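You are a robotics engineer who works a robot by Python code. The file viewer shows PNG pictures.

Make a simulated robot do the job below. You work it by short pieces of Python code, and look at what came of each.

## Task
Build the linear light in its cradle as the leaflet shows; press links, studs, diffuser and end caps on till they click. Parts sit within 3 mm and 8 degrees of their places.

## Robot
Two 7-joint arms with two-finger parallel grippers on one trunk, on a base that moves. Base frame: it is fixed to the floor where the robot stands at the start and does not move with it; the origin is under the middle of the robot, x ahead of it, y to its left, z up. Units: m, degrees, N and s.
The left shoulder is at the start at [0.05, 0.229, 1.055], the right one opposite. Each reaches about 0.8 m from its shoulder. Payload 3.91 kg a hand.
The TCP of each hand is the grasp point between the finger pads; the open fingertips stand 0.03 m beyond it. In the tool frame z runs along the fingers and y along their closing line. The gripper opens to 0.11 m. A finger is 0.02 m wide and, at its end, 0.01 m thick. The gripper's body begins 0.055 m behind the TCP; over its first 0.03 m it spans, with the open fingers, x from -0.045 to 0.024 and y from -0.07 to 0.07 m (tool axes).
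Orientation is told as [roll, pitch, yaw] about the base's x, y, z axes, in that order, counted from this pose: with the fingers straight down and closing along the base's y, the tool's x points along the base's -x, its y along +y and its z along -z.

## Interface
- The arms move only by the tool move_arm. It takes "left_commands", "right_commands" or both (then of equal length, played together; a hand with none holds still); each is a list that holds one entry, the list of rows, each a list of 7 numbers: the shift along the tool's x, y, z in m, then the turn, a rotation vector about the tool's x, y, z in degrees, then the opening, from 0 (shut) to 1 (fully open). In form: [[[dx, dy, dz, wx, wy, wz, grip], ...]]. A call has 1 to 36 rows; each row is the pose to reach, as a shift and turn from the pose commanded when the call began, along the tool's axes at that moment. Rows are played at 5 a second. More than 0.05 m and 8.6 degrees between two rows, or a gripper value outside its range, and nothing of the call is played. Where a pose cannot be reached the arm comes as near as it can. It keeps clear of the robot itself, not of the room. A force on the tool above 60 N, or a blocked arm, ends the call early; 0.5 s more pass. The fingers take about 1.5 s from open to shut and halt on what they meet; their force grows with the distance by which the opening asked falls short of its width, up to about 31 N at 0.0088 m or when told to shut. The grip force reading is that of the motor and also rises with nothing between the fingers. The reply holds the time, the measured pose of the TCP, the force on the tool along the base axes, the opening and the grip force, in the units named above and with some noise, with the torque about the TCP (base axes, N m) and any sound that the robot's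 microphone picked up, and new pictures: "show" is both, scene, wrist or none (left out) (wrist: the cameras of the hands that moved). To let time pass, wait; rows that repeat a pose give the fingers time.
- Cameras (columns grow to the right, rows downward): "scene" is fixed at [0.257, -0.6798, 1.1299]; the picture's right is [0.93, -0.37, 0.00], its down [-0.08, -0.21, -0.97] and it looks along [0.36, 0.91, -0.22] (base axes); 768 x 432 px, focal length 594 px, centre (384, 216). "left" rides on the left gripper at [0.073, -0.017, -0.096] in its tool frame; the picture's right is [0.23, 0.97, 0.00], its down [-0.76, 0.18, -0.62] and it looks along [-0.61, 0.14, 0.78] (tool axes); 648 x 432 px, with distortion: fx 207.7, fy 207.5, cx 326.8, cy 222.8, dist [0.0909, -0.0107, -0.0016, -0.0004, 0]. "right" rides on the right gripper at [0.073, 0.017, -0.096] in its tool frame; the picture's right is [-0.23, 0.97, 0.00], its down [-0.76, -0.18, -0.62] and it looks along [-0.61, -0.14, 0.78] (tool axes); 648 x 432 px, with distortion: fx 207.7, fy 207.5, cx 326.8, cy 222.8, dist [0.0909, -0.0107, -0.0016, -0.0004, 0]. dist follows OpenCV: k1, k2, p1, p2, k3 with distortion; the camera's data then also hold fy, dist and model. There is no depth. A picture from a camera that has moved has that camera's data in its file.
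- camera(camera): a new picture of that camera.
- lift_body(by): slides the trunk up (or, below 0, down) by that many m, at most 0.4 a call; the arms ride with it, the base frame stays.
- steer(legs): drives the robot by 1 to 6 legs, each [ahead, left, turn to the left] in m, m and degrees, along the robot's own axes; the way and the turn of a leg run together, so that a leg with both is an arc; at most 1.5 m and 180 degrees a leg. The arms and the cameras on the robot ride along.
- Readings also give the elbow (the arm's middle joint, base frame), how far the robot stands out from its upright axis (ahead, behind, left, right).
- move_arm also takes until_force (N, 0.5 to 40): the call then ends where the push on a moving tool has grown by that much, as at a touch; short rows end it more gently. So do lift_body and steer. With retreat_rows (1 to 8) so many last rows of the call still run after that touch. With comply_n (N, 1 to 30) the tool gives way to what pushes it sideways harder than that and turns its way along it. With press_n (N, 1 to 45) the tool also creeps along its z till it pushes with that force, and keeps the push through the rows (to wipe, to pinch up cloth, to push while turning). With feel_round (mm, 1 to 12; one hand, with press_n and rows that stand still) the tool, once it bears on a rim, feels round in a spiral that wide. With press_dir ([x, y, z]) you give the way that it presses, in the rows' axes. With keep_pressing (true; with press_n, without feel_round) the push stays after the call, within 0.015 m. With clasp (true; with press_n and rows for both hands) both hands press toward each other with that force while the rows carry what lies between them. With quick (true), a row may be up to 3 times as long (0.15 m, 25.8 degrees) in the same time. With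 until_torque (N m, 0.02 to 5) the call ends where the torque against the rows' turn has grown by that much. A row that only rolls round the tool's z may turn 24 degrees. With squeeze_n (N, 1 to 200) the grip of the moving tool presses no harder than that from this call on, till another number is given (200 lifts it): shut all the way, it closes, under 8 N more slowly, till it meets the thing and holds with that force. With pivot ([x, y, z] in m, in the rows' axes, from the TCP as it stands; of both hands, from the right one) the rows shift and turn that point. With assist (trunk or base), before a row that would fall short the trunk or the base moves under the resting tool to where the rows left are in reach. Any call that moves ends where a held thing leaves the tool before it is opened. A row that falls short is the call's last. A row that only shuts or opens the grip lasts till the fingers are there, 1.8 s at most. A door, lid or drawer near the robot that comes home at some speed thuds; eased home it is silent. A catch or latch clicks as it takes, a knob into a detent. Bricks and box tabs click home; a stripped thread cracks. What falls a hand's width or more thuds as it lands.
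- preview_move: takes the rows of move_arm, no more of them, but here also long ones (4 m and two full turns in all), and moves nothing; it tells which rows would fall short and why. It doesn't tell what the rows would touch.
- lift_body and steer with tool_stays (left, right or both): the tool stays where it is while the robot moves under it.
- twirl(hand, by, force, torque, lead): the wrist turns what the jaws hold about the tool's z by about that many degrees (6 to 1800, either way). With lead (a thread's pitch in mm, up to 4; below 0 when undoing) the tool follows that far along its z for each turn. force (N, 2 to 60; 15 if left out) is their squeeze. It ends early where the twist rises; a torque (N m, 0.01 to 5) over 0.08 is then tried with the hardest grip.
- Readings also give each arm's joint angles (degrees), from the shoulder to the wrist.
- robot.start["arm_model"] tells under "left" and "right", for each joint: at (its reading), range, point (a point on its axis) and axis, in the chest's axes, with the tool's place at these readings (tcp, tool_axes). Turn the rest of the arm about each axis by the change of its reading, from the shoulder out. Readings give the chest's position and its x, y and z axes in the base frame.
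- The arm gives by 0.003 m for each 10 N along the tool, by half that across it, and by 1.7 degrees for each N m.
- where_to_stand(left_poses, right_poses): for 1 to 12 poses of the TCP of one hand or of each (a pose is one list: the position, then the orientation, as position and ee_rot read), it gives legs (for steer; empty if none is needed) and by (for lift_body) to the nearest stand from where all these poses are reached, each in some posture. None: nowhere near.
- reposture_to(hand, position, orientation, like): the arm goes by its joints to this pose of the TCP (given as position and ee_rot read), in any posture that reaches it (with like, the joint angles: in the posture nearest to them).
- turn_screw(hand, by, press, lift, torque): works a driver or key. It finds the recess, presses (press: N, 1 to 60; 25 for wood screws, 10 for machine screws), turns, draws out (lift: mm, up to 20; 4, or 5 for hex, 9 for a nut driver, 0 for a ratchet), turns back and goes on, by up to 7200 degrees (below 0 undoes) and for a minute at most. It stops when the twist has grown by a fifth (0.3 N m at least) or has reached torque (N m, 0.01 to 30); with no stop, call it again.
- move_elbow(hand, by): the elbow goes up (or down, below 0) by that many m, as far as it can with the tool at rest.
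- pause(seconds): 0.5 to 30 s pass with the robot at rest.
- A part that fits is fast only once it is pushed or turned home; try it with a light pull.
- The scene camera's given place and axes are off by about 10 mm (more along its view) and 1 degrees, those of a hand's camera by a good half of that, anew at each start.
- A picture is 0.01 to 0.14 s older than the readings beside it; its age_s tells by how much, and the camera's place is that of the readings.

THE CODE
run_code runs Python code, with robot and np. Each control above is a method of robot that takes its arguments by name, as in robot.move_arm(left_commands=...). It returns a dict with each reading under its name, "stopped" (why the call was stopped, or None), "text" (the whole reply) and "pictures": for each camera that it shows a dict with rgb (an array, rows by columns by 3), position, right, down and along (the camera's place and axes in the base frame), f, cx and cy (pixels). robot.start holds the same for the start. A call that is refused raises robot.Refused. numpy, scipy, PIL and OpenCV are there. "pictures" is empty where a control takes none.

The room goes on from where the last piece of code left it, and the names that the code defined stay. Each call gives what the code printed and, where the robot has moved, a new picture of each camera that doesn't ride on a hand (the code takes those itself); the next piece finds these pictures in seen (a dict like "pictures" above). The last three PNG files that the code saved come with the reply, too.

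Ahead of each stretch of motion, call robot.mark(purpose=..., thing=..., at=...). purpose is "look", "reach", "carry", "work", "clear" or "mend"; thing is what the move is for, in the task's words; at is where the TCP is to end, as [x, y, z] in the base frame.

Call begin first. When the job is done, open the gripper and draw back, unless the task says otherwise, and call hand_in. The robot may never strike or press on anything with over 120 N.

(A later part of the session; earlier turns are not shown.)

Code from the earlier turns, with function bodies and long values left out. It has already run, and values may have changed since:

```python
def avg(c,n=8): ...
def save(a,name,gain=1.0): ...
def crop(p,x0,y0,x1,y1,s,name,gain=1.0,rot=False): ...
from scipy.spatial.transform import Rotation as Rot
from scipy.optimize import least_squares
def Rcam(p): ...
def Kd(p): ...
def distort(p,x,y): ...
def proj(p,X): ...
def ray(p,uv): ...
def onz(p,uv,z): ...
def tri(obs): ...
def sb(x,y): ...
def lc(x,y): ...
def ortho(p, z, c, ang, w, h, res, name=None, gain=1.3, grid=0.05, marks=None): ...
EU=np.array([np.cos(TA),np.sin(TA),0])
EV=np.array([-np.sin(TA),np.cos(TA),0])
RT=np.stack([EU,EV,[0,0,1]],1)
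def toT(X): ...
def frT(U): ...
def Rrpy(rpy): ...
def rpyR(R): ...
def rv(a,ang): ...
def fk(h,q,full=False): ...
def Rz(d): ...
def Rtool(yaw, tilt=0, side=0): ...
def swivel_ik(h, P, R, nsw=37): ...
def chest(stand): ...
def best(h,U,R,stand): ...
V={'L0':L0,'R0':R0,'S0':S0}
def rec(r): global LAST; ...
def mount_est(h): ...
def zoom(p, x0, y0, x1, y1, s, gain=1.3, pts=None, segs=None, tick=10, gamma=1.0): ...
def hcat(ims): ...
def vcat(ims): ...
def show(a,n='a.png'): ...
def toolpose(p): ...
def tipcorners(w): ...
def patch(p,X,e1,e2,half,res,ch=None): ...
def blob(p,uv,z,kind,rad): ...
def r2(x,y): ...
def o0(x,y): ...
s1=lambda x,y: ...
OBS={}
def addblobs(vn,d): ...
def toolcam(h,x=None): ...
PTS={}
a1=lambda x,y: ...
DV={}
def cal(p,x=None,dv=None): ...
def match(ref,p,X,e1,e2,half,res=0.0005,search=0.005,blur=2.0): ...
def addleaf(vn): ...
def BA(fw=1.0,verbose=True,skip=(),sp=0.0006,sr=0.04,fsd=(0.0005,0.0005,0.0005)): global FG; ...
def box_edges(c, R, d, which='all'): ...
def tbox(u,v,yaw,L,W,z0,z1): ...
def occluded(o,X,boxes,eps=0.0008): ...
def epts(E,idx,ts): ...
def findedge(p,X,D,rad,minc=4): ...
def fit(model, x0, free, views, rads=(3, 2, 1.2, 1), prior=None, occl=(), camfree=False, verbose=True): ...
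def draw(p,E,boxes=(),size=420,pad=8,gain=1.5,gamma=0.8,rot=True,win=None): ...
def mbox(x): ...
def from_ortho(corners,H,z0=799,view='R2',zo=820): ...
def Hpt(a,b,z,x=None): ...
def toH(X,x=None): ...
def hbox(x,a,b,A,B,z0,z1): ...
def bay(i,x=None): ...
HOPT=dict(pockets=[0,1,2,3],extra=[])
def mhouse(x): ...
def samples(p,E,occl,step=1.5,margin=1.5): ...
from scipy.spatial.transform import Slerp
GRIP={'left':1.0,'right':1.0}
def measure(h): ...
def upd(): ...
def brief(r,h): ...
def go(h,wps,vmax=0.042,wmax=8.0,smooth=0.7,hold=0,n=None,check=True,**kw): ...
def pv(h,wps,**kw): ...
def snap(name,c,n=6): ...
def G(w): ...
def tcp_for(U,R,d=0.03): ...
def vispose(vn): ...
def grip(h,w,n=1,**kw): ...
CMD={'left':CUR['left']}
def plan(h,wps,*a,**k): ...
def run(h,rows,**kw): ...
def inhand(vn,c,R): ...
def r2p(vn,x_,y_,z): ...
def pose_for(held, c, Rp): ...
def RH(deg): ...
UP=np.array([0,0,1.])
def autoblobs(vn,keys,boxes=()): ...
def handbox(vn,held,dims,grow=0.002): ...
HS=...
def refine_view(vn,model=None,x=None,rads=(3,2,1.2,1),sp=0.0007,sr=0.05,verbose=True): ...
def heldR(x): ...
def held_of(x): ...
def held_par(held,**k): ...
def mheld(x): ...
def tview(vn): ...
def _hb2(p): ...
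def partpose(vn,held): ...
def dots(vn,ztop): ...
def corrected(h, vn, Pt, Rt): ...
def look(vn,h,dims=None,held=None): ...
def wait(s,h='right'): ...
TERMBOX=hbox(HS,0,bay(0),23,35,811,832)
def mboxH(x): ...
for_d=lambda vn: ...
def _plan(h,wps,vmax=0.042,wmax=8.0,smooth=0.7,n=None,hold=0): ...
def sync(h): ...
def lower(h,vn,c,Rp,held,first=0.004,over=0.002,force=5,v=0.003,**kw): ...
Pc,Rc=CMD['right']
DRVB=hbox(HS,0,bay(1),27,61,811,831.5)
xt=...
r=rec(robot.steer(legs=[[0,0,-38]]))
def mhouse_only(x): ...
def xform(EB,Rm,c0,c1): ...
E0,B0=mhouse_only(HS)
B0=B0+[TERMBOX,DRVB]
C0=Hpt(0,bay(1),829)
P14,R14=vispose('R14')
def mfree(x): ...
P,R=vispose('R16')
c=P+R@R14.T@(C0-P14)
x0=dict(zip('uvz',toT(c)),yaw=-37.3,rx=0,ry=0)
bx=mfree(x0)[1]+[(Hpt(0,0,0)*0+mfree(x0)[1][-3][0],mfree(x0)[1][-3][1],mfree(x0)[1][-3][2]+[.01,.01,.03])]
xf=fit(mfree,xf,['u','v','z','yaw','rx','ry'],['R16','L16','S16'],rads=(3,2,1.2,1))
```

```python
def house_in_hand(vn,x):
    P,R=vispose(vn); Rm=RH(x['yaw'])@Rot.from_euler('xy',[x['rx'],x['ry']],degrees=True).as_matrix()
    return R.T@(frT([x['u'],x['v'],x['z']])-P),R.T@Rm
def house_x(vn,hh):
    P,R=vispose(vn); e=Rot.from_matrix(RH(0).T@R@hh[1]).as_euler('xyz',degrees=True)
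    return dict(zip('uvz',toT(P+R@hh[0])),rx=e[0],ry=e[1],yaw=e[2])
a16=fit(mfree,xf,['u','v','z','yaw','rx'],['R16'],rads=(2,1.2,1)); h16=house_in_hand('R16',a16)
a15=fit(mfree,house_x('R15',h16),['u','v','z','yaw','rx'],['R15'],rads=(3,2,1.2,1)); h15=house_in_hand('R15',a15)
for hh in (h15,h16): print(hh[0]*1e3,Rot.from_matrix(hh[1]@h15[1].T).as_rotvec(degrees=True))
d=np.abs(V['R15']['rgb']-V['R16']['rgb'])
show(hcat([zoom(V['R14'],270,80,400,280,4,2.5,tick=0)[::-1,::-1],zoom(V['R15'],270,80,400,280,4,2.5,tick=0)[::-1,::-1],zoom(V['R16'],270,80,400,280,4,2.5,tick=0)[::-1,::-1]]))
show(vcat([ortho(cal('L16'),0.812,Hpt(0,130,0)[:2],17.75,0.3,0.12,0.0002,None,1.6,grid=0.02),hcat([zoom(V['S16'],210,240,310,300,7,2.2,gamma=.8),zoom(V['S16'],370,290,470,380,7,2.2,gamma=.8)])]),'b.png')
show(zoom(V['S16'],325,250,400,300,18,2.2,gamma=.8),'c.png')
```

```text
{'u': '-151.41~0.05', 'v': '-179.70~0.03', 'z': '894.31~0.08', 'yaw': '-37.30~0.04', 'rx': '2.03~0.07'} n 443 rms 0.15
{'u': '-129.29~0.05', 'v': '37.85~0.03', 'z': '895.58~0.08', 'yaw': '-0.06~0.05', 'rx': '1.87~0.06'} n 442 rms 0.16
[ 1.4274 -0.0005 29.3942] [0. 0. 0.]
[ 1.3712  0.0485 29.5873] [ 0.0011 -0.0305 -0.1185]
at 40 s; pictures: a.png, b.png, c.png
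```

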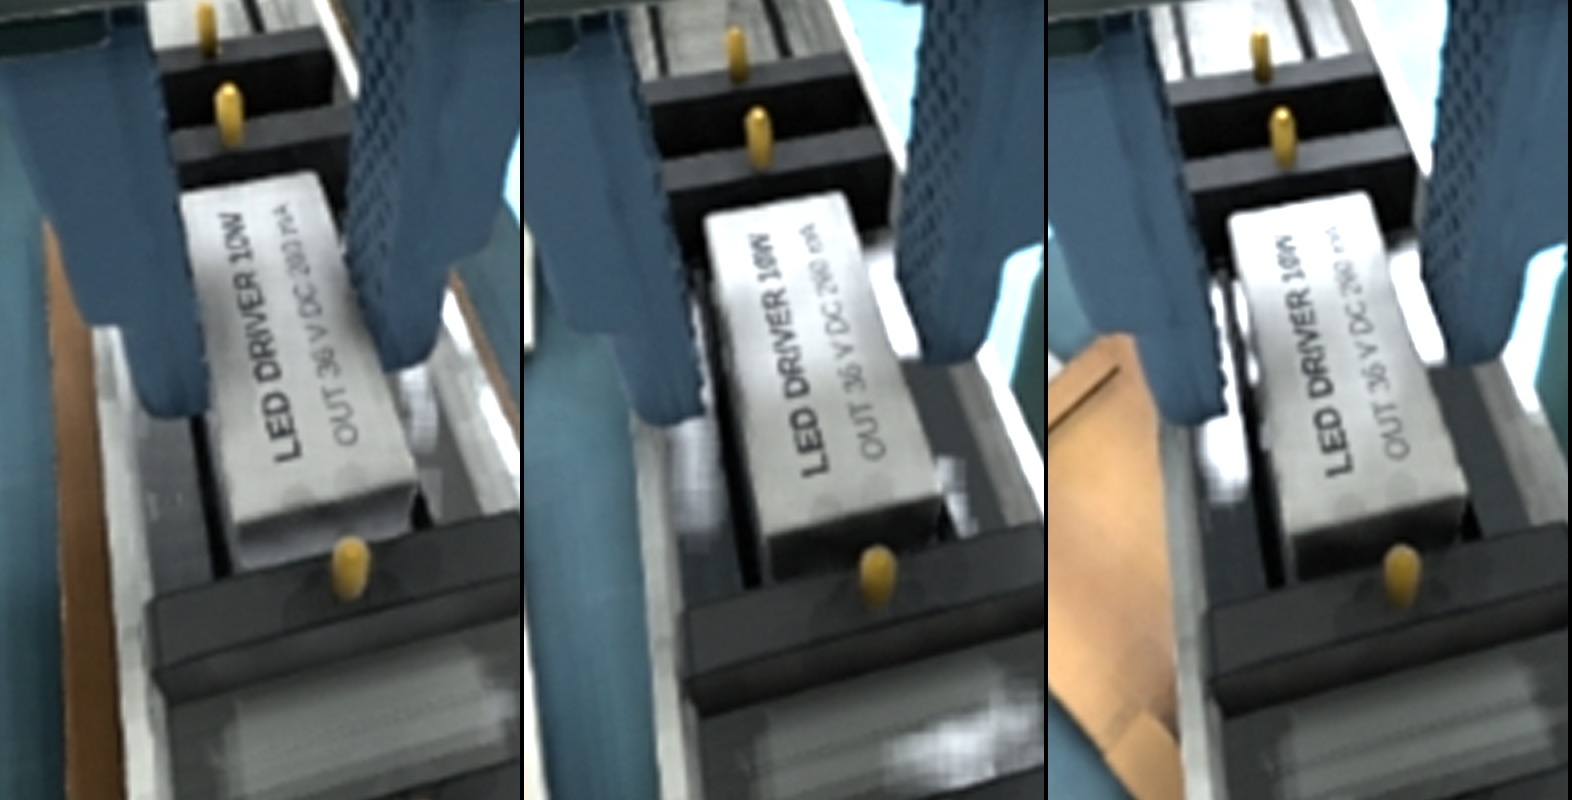

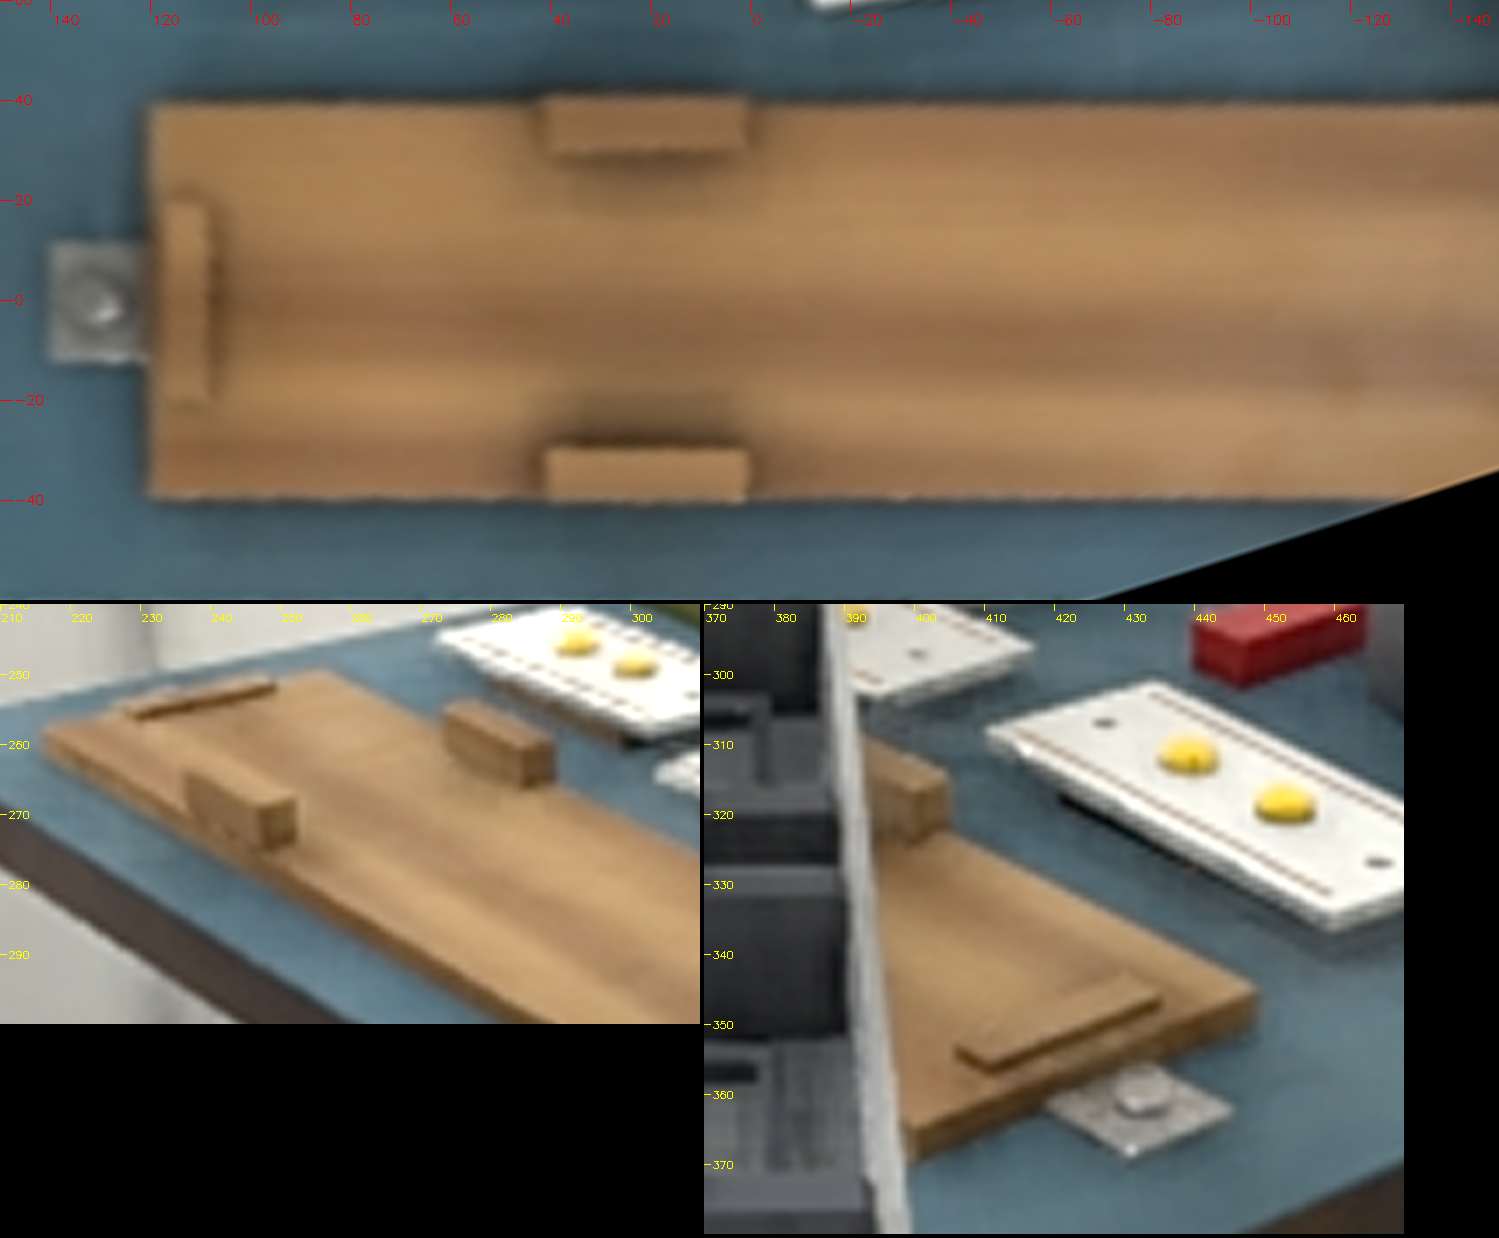

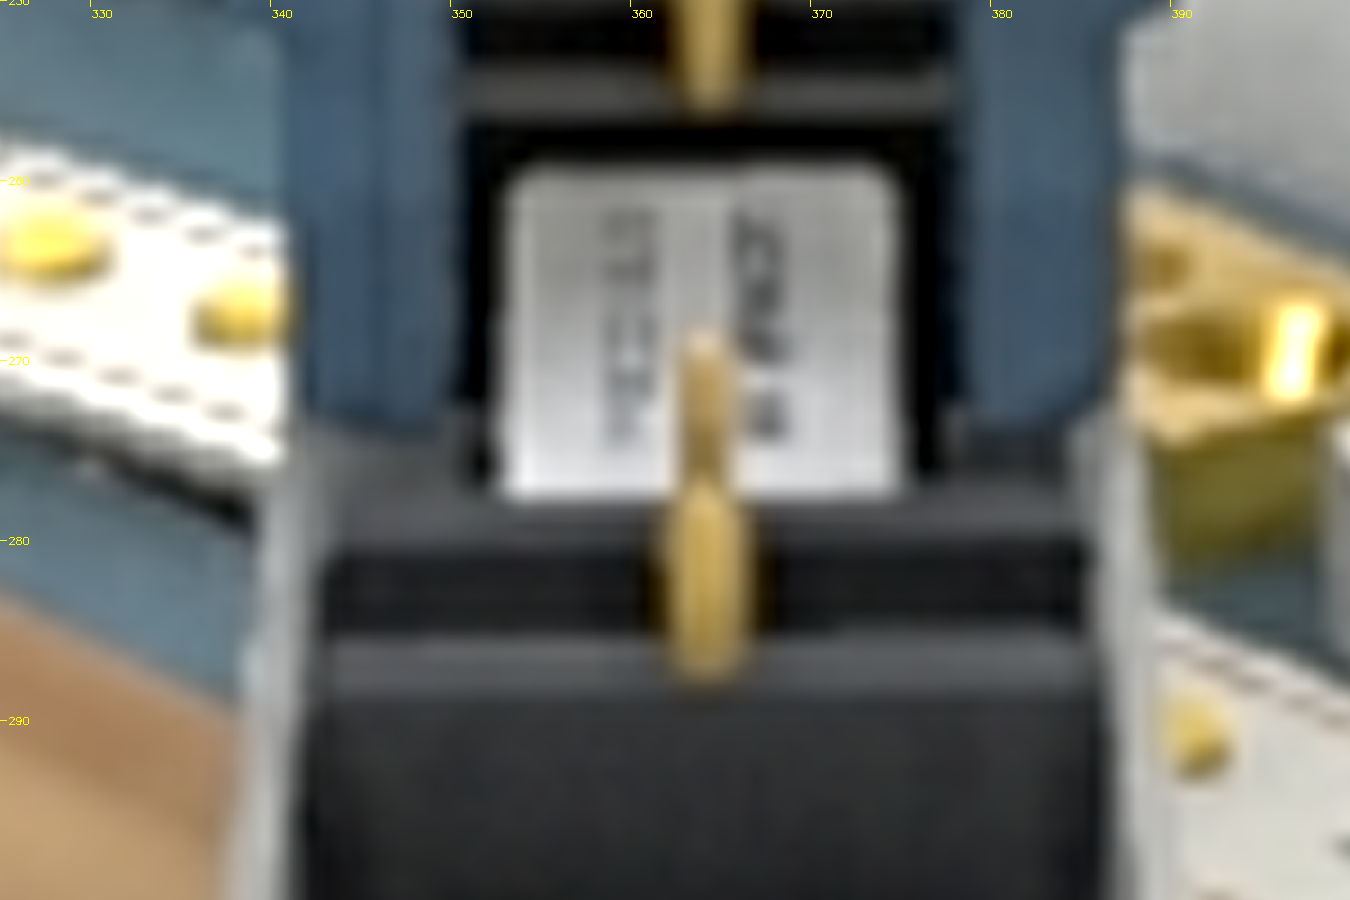

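```python
hh=house_in_hand('R16',dict(xf,ry=0.1,u=-151.3,v=-179.8,z=894.2,yaw=-37.25,rx=2.07))
Ph,Rh=pose_for(hh,Hpt(0,bay(1),829),RH(0)); print(toT(Ph),rpyR(Rz(-17)@Rh))
Ph,Rh=corrected('right','R16',Ph,Rh)
P0,R0_=CMD['right']
Rmid=Slerp([0,1],Rot.from_matrix([R0_,Rh]))(0.55).as_matrix(); Pm=(P0*0.5+Ph*0.5); Pm[2]=Ph[2]+0.042
wp=[(Pm,Rmid,None,0.028),(Ph+UP*.028,Rh,None,0.028),(Ph+UP*.018,Rh,None,0.003)]
r=pv('right',wp,wmax=4.5); print(GRIP)
if 'every row' in r['text']:
    robot.mark(purpose='mend',thing='housing',at=list(Ph))
    go('right',wp,wmax=4.5)
    snap('R17','right',4);snap('L17','left',4);snap('S17','scene',4)
    crop(V['R17'],0,0,648,432,2,'b.png',1.3,rot=True);crop(V['L17'],0,0,648,432,2,'c.png',1.3,rot=True)
```

```text
[-129.6611   36.7543  858.7165] [  0.4962  -1.3816 -89.2687]
14 every row is in reach
{'left': 1.0, 'right': 0.4}
t=45.2 stop=None right T=[-130.3   34.6  875.3] rpy=[  0.39  -1.08 -89.45] F=[0.3, -0.4, -3.3] tq=[0.08, 0.01, 0.0] open=0.0342 gf=0.1 q=[77.8, 6.2, -94.3, 102.5, -103.2, 88.4, 10.0]
   | right joints allow a turn about the tool's z of: [170.0, -180.0]
   err vs cmd mm [ 0.3 -2.7 -0.9] deg [ 0.37 -0.   -0.15]
at 45 s; pictures: scene, b.png, c.png
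```

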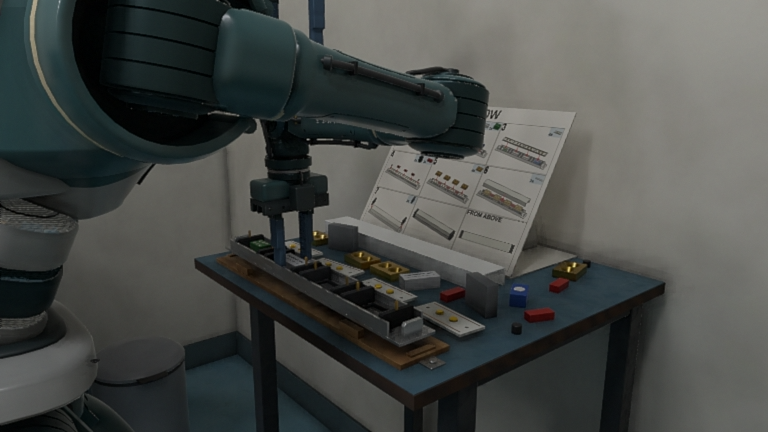

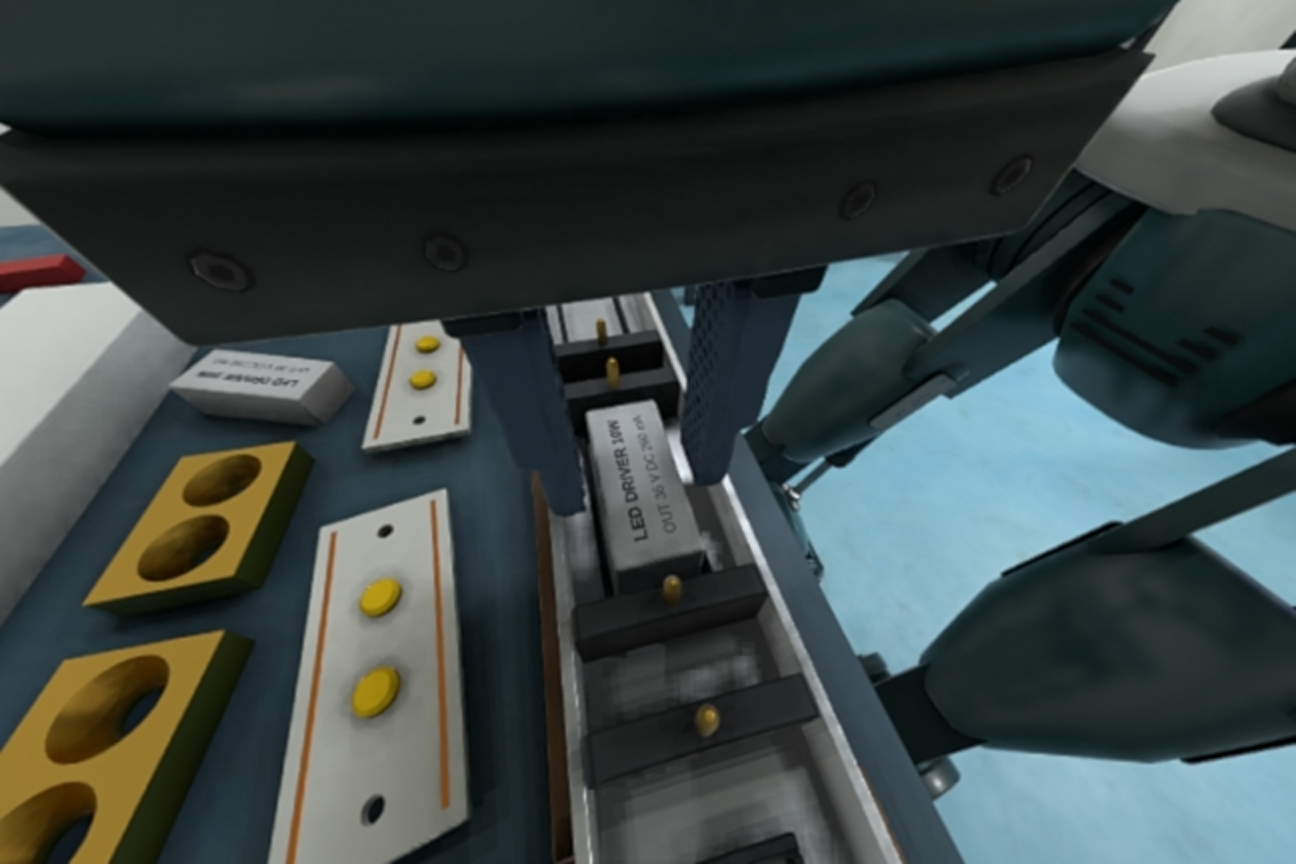

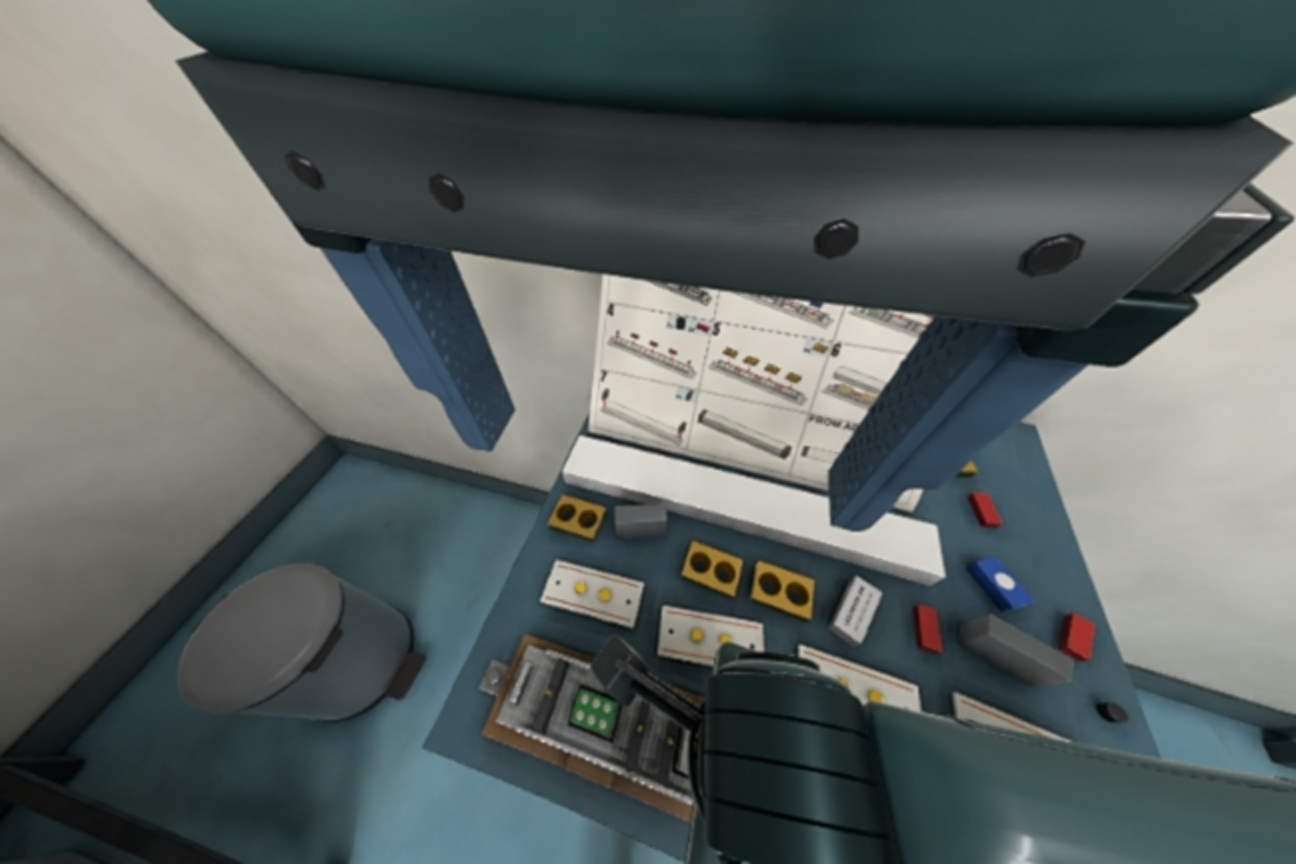

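```python
def refine_pts(vn,sp=0.0007,sr=0.05):
    ks=[k for (v,k) in OBS if v==vn and k in PTS]; X=np.array([PTS[k] for k in ks]); uv=np.array([OBS[(vn,k)][0] for k in ks]); sg=np.array([OBS[(vn,k)][1] for k in ks])
    s=least_squares(lambda y:np.r_[((proj(cal(vn,dv=y*1e-3),X)-uv)/sg[:,None]).ravel(),y*1e-3/np.r_[[sp]*3,[np.radians(sr)]*3]],np.zeros(6)); DV[vn]=s.x*1e-3
    print(vn,'dv',(s.x[:3]@RT).round(2),np.degrees(s.x[3:]@RT*1e-3).round(3),'rms',np.sqrt((s.fun**2).mean()).round(2))
autoblobs('R17',['h3','h4','h5','l3','l4','l5','l6']); refine_pts('R17')
DV['L17']=DV['L16']+np.r_[V['L16']['position']-V['L17']['position'],0,0,0]
autoblobs('L17',['h1','h2','h3','l1','l2','dot']); refine_pts('L17')
def rep(x):
    Rm=RH(x['yaw'])@Rot.from_euler('xy',[x['rx'],x['ry']],degrees=True).as_matrix(); c=frT([x['u'],x['v'],x['z']])
    print({b:toH(c+Rm@np.array([0,b-52.5,-23])/1000).round(2).tolist() for b in (238,150,-150,-238)})
x17=house_x('R17',hh); rep(x17)
a=fit(mfree,x17,['u','v','z','yaw','rx'],['R17'],rads=(2,1.2,1)); rep(a); print(house_in_hand('R17',a)[0]*1e3)
b=fit(mfree,a,['u','v','z','yaw','rx'],['R17','S17'],rads=(2,1.2,1)); rep(b)
show(draw('S17',*mfree(b),size=1400,gain=2,pad=20))
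```

```text
R17 {'h4': [-0.2, 1.7], 'h5': [-0.1, 1.3], 'l3': [-0.2, 2.3], 'l4': [-0.2, 1.9]}
R17 dv [ 0.2   0.94 -0.56] [0.016 0.001 0.013] rms 0.45
L17 {'h1': [-0.1, -0.1], 'h2': [-0.1, -0.2], 'h3': [0.1, -0.1], 'l1': [-0.2, -0.1], 'l2': [-0.0, -0.2], 'dot': [-0.1, -0.1]}
L17 dv [-0.49  0.85  0.49] [ 0.038  0.015 -0.004] rms 0.54
{238: [0.43, 236.52, 823.54], 150: [0.21, 148.52, 823.04], -150: [-0.55, -151.47, 821.32], -238: [-0.77, -239.47, 820.81]}
{'u': '-129.36~0.04', 'v': '35.79~0.03', 'z': '845.69~0.07', 'yaw': '-0.23~0.03', 'rx': '0.71~0.06'} n 443 rms 0.16
{238: [0.55, 236.68, 824.98], 150: [0.2, 148.68, 823.9], -150: [-0.99, -151.29, 820.19], -238: [-1.35, -239.28, 819.1]}
[ 1.3702  0.0518 29.4829]
{'u': '-129.34~0.03', 'v': '35.77~0.02', 'z': '845.64~0.04', 'yaw': '-0.20~0.02', 'rx': '0.64~0.02'} n 1035 rms 0.19
{238: [0.5, 236.64, 824.73], 150: [0.18, 148.65, 823.74], -150: [-0.89, -151.33, 820.37], -238: [-1.2, -239.33, 819.38]}
at 45 s; pictures: a.png
```

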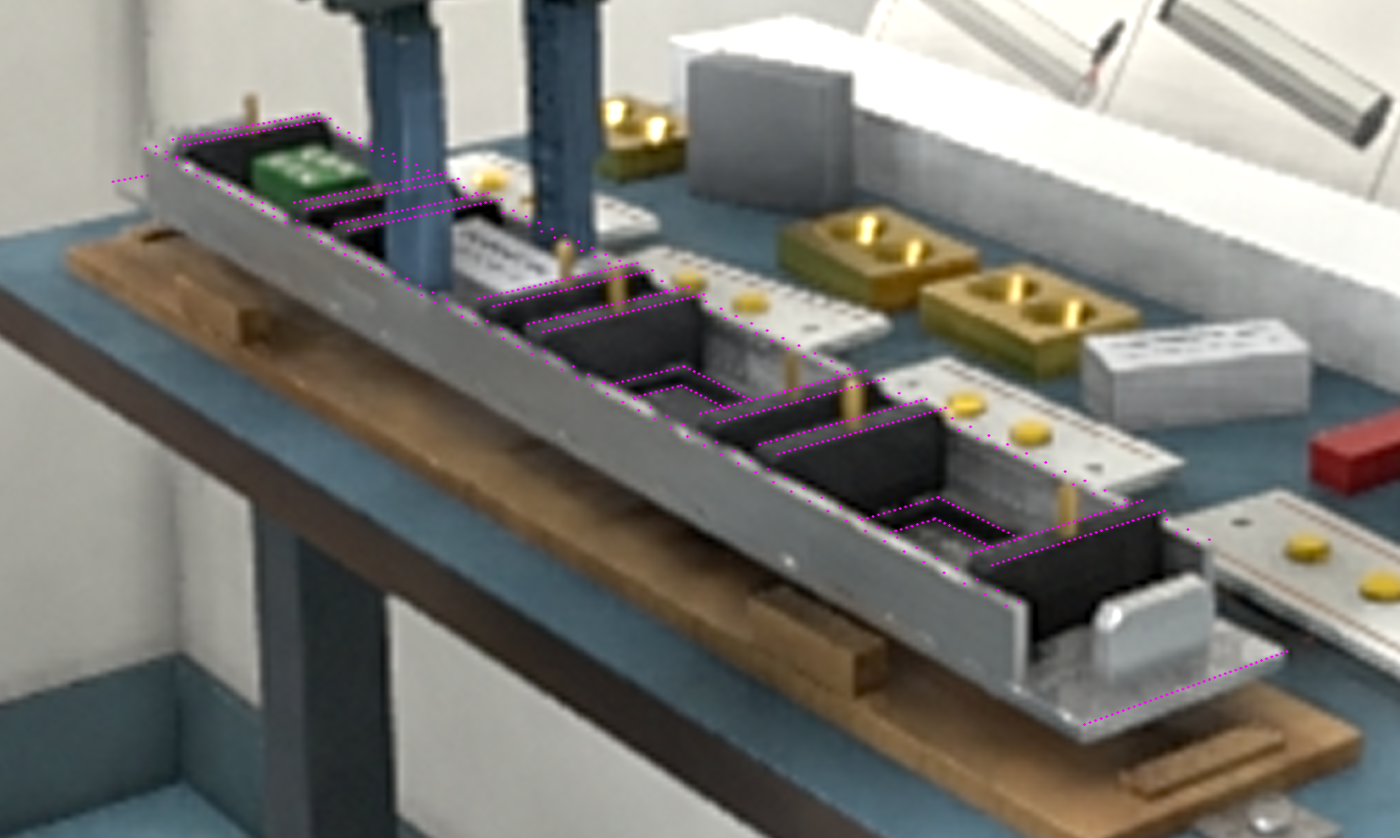

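```python
keep=dict(HOPT); HOPT.update(pockets=[0,1,2,3],extra=[])
HS=fit(mhouse,HS,['u','v','yaw','rz','wz','cz','fz'],['R1','R2','L1','L2','L0','R0','S2','R5'],rads=(1,.8)); HOPT.update(keep)
hh=house_in_hand('R17',b)
Ph,Rh=corrected('right','R17',*pose_for(hh,Hpt(0,bay(1),829),RH(0)))
go('right',[(Ph+UP*.0155,Rh,None,0.001),(Ph+UP*.007,Rh,None,0.003)],smooth=0.3,until_force=3)
snap('R18','right',4);snap('S18','scene',4)
autoblobs('R18',['h3','h4','h5','l3','l4','l5','l6']); refine_pts('R18')
a=fit(mfree,house_x('R18',hh),['u','v','z','yaw','rx'],['R18'],rads=(2,1.2,1)); rep(a); print(house_in_hand('R18',a)[0]*1e3)
b=fit(mfree,a,['u','v','z','yaw','rx'],['R18','S18'],rads=(2,1.2,1)); rep(b)
show(draw('S18',*mfree(b),size=1400,gain=2,pad=20))
```

```text
{'u': '-128.61~0.01', 'v': '-15.07~0.01', 'yaw': '0.75~0.01', 'rz': '833.41~0.03', 'wz': '828.83~0.05', 'cz': '806.30~0.06', 'fz': '811.48~0.04'} n 5287 rms 0.16
t=49.1 stop=None right T=[-130.3   38.5  867.2] rpy=[  0.29  -2.79 -88.88] F=[-1.0, 1.2, -0.6] tq=[-0.38, -0.18, 0.02] open=0.0342 gf=0.0 q=[77.4, 4.5, -95.4, 100.3, -103.3, 88.8, 9.2]
   | right joints allow a turn about the tool's z of: [170.0, -180.0]
   err vs cmd mm [ 0.3 -0.9  0.7] deg [-0.7   0.14  0.21]
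R18 {'h4': [-1.0, 1.6], 'h5': [-0.8, 1.4], 'l3': [-1.2, 1.7], 'l4': [-1.0, 1.7]}
R18 dv [ 0.87  0.51 -0.92] [ 0.019 -0.005  0.021] rms 0.6
{'u': '-129.41~0.04', 'v': '38.90~0.03', 'z': '837.59~0.07', 'yaw': '0.33~0.03', 'rx': '-0.99~0.06'} n 443 rms 0.16
{238: [-1.21, 239.05, 811.37], 150: [-0.71, 151.06, 812.9], -150: [1.02, -148.89, 818.1], -238: [1.52, -236.87, 819.63]}
[ 1.3703  0.0512 29.4665]
{'u': '-129.41~0.03', 'v': '38.84~0.02', 'z': '837.44~0.03', 'yaw': '0.34~0.02', 'rx': '-1.02~0.02'} n 1026 rms 0.19
{238: [-1.27, 238.98, 811.16], 150: [-0.74, 151.0, 812.72], -150: [1.08, -148.95, 818.03], -238: [1.62, -236.94, 819.59]}
at 49 s; pictures: scene, a.png
```

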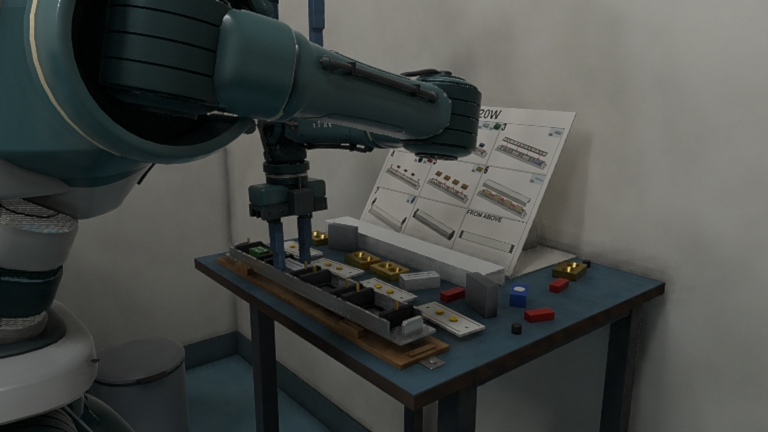

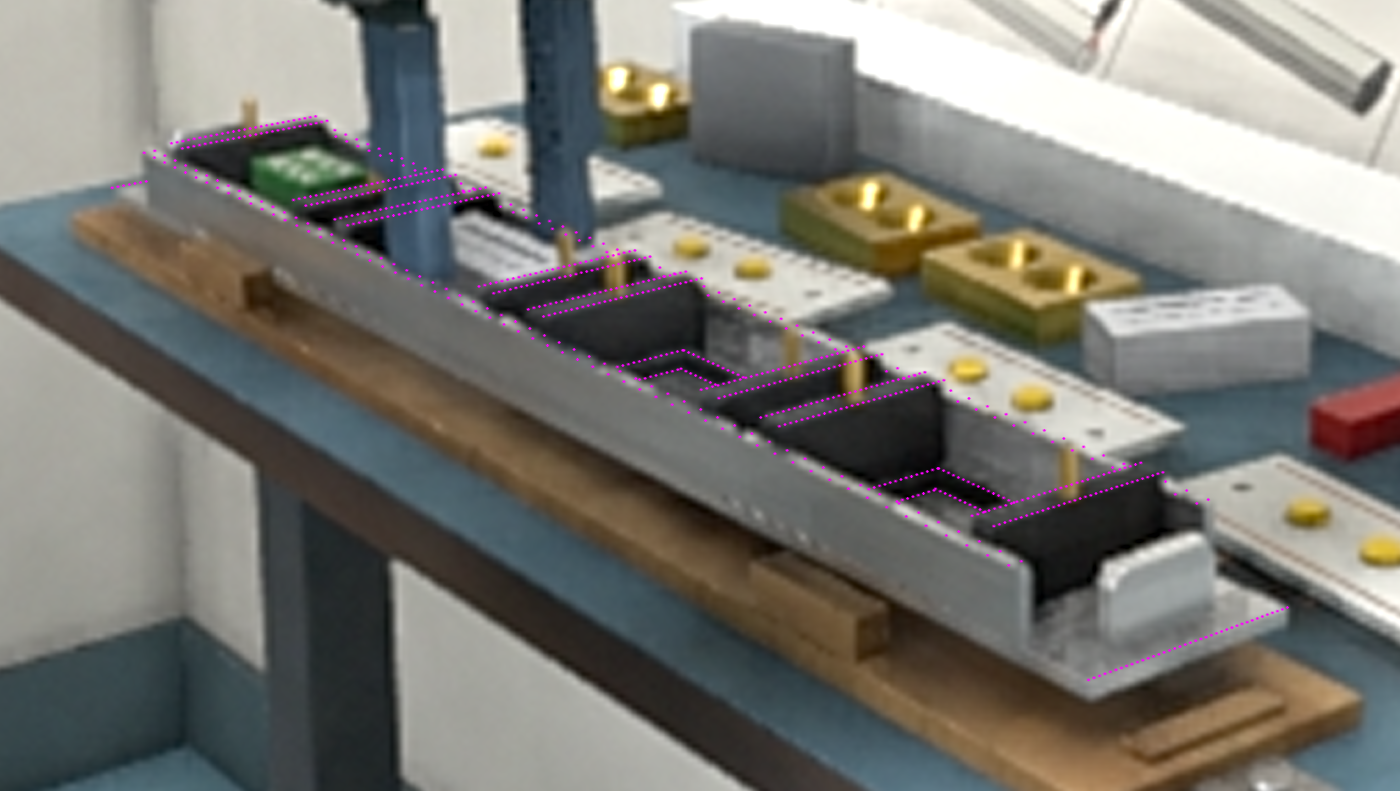

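```python
def hcheck(n):
    global b,hh
    snap('R%d'%n,'right',4);snap('S%d'%n,'scene',4)
    autoblobs('R%d'%n,['h3','h4','h5','l3','l4','l5','l6']); refine_pts('R%d'%n)
    a=fit(mfree,house_x('R%d'%n,hh),['u','v','z','yaw','rx'],['R%d'%n],rads=(2,1.2,1)); print(house_in_hand('R%d'%n,a)[0]*1e3)
    b=fit(mfree,a,['u','v','z','yaw','rx'],['R%d'%n,'S%d'%n],rads=(2,1.2,1)); rep(b); hh=house_in_hand('R%d'%n,b)
    show(draw('S%d'%n,*mfree(b),size=1400,gain=2,pad=20))
Pc,Rc=CMD['right']
go('right',[(Pc+UP*.0035,Rc,None,0.002),(Pc+UP*.0045-EV*.0007+EU*.0001,Rz(-0.3)@Rc,None,0.0006)],smooth=0.3,hold=1)
hcheck(19)
```

```text
t=52.8 stop=None right T=[-130.6   36.1  870.1] rpy=[  0.29  -1.81 -89.46] F=[0.2, 0.0, -2.7] tq=[0.1, 0.01, -0.01] open=0.0342 gf=0.0 q=[77.5, 5.4, -95.0, 101.7, -103.4, 88.5, 10.1]
   | right joints allow a turn about the tool's z of: [170.0, -180.0]
   err vs cmd mm [-0.1 -2.5 -0.9] deg [ 0.29  0.15 -0.07]
R19 {'h4': [-0.2, 0.1], 'h5': [-0.4, 0.1], 'l3': [-0.2, 0.2], 'l4': [-0.2, 0.2]}
R19 dv [ 0.15  0.02 -0.06] [-0.01  -0.001  0.022] rms 0.36
{'u': '-129.98~0.04', 'v': '36.89~0.03', 'z': '840.61~0.07', 'yaw': '-0.25~0.03', 'rx': '-0.38~0.06'} n 443 rms 0.15
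[ 1.3879  0.0595 29.4607]
{'u': '-129.96~0.03', 'v': '36.89~0.02', 'z': '840.59~0.04', 'yaw': '-0.23~0.02', 'rx': '-0.48~0.02'} n 1029 rms 0.19
{238: [0.03, 237.28, 816.05], 150: [-0.33, 149.28, 816.79], -150: [-1.56, -150.7, 819.28], -238: [-1.91, -238.7, 820.01]}
at 53 s; pictures: scene, a.png
```

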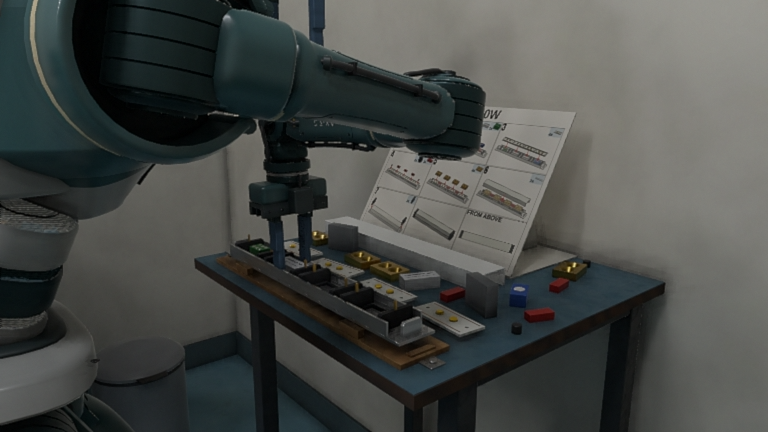

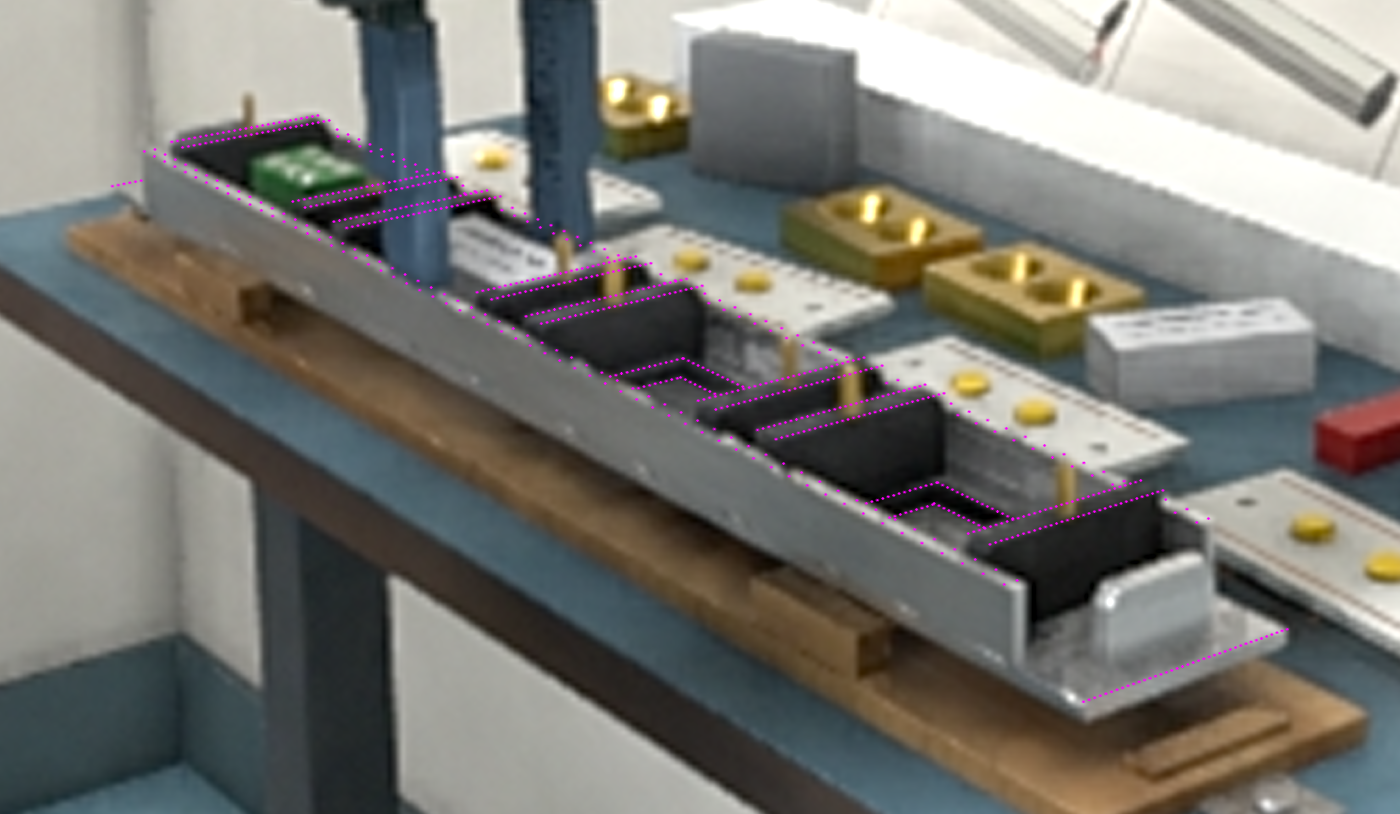

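```python
def hends(x):
    Rm=RH(x['yaw'])@Rot.from_euler('xy',[x['rx'],x['ry']],degrees=True).as_matrix(); c=frT([x['u'],x['v'],x['z']])
    return np.array([toH(c+Rm@np.array([0,k-52.5,-23])/1000) for k in (150,-150)])
Pc,Rc=CMD['right']
go('right',[(Pc+UP*.0005+EV*.0006+EU*.0007,Rz(0.2)@Rc,None,0.0005)],hold=1)
hcheck(20); e=hends(b)
if np.abs(e[:,0]).max()<0.6:
    Pc,Rc=CMD['right']
    go('right',[(Pc-UP*(e[:,2].min()-810.5)/1000,Rc,None,0.003)],until_force=2)
    hcheck(21)
```

```text
t=56.0 stop=None right T=[-129.    36.2  870.3] rpy=[  0.27  -1.88 -89.32] F=[-1.1, -0.1, -2.1] tq=[0.09, 0.05, 0.06] open=0.0342 gf=0.1 q=[77.5, 5.4, -94.9, 101.3, -103.3, 88.4, 9.6]
   | right joints allow a turn about the tool's z of: [170.0, -180.0]
   err vs cmd mm [ 0.8 -3.1 -1.2] deg [ 0.21  0.18 -0.13]
R20 {'h4': [0.6, 1.4], 'h5': [0.7, 0.7], 'l3': [0.8, 2.6], 'l4': [0.7, 1.9]}
R20 dv [-0.7   1.34  0.14] [ 0.008  0.008 -0.008] rms 0.67
{'u': '-128.61~0.04', 'v': '37.23~0.03', 'z': '840.24~0.07', 'yaw': '-0.12~0.03', 'rx': '-0.29~0.06'} n 443 rms 0.15
[ 1.3809  0.0296 29.4922]
{'u': '-128.55~0.03', 'v': '37.30~0.02', 'z': '840.46~0.04', 'yaw': '-0.09~0.02', 'rx': '-0.36~0.02'} n 1030 rms 0.19
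{238: [0.98, 237.72, 816.3], 150: [0.84, 149.72, 816.85], -150: [0.37, -150.28, 818.72], -238: [0.23, -238.27, 819.27]}
at 56 s; pictures: scene, a.png
```

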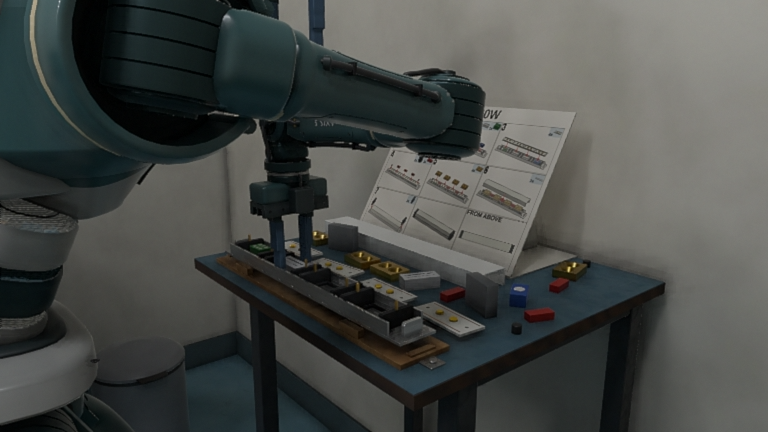

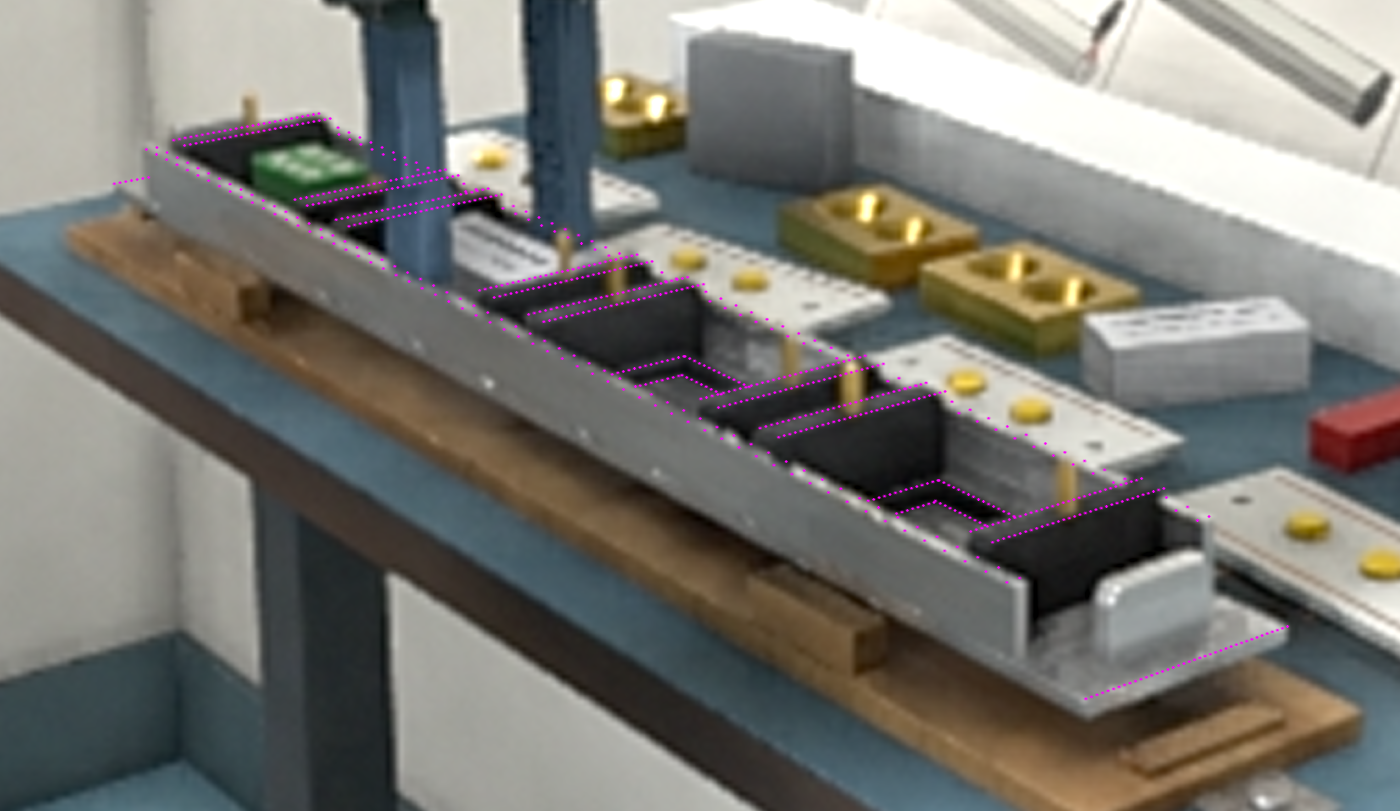

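```python
Pc,Rc=CMD['right']
go('right',[(Pc-UP*.0125-EU*.0003,Rc,None,0.003)],until_force=4)
hcheck(21)
```

```text
t=59.6 stop=None right T=[-129.6   38.   860.6] rpy=[  0.17  -1.38 -89.24] F=[-3.5, -1.5, 2.6] tq=[0.35, 0.31, -0.11] open=0.0342 gf=0.0 q=[76.6, 5.4, -95.7, 100.6, -104.3, 87.2, 9.1]
   | right joints allow a turn about the tool's z of: [170.0, -180.0]
   err vs cmd mm [ 0.5 -1.3  1.5] deg [ 0.71  0.28 -0.05]
R21 {'h3': [-0.3, 1.3], 'h4': [-0.2, 1.0], 'h5': [-0.2, 0.8], 'l3': [0.0, 1.0], 'l4': [-0.1, 1.1]}
R21 dv [ 0.29  0.33 -0.59] [0.008 0.    0.014] rms 0.33
{'u': '-128.64~0.04', 'v': '38.93~0.03', 'z': '830.88~0.07', 'yaw': '-0.05~0.03', 'rx': '0.49~0.06'} n 444 rms 0.16
[ 1.3619  0.0074 29.5184]
{'u': '-128.57~0.03', 'v': '38.93~0.02', 'z': '830.86~0.03', 'yaw': '0.02~0.02', 'rx': '0.43~0.02'} n 1035 rms 0.18
{238: [0.58, 239.66, 809.26], 150: [0.6, 151.67, 808.6], -150: [0.7, -148.33, 806.34], -238: [0.72, -236.32, 805.67]}
at 60 s; pictures: scene, a.png
```

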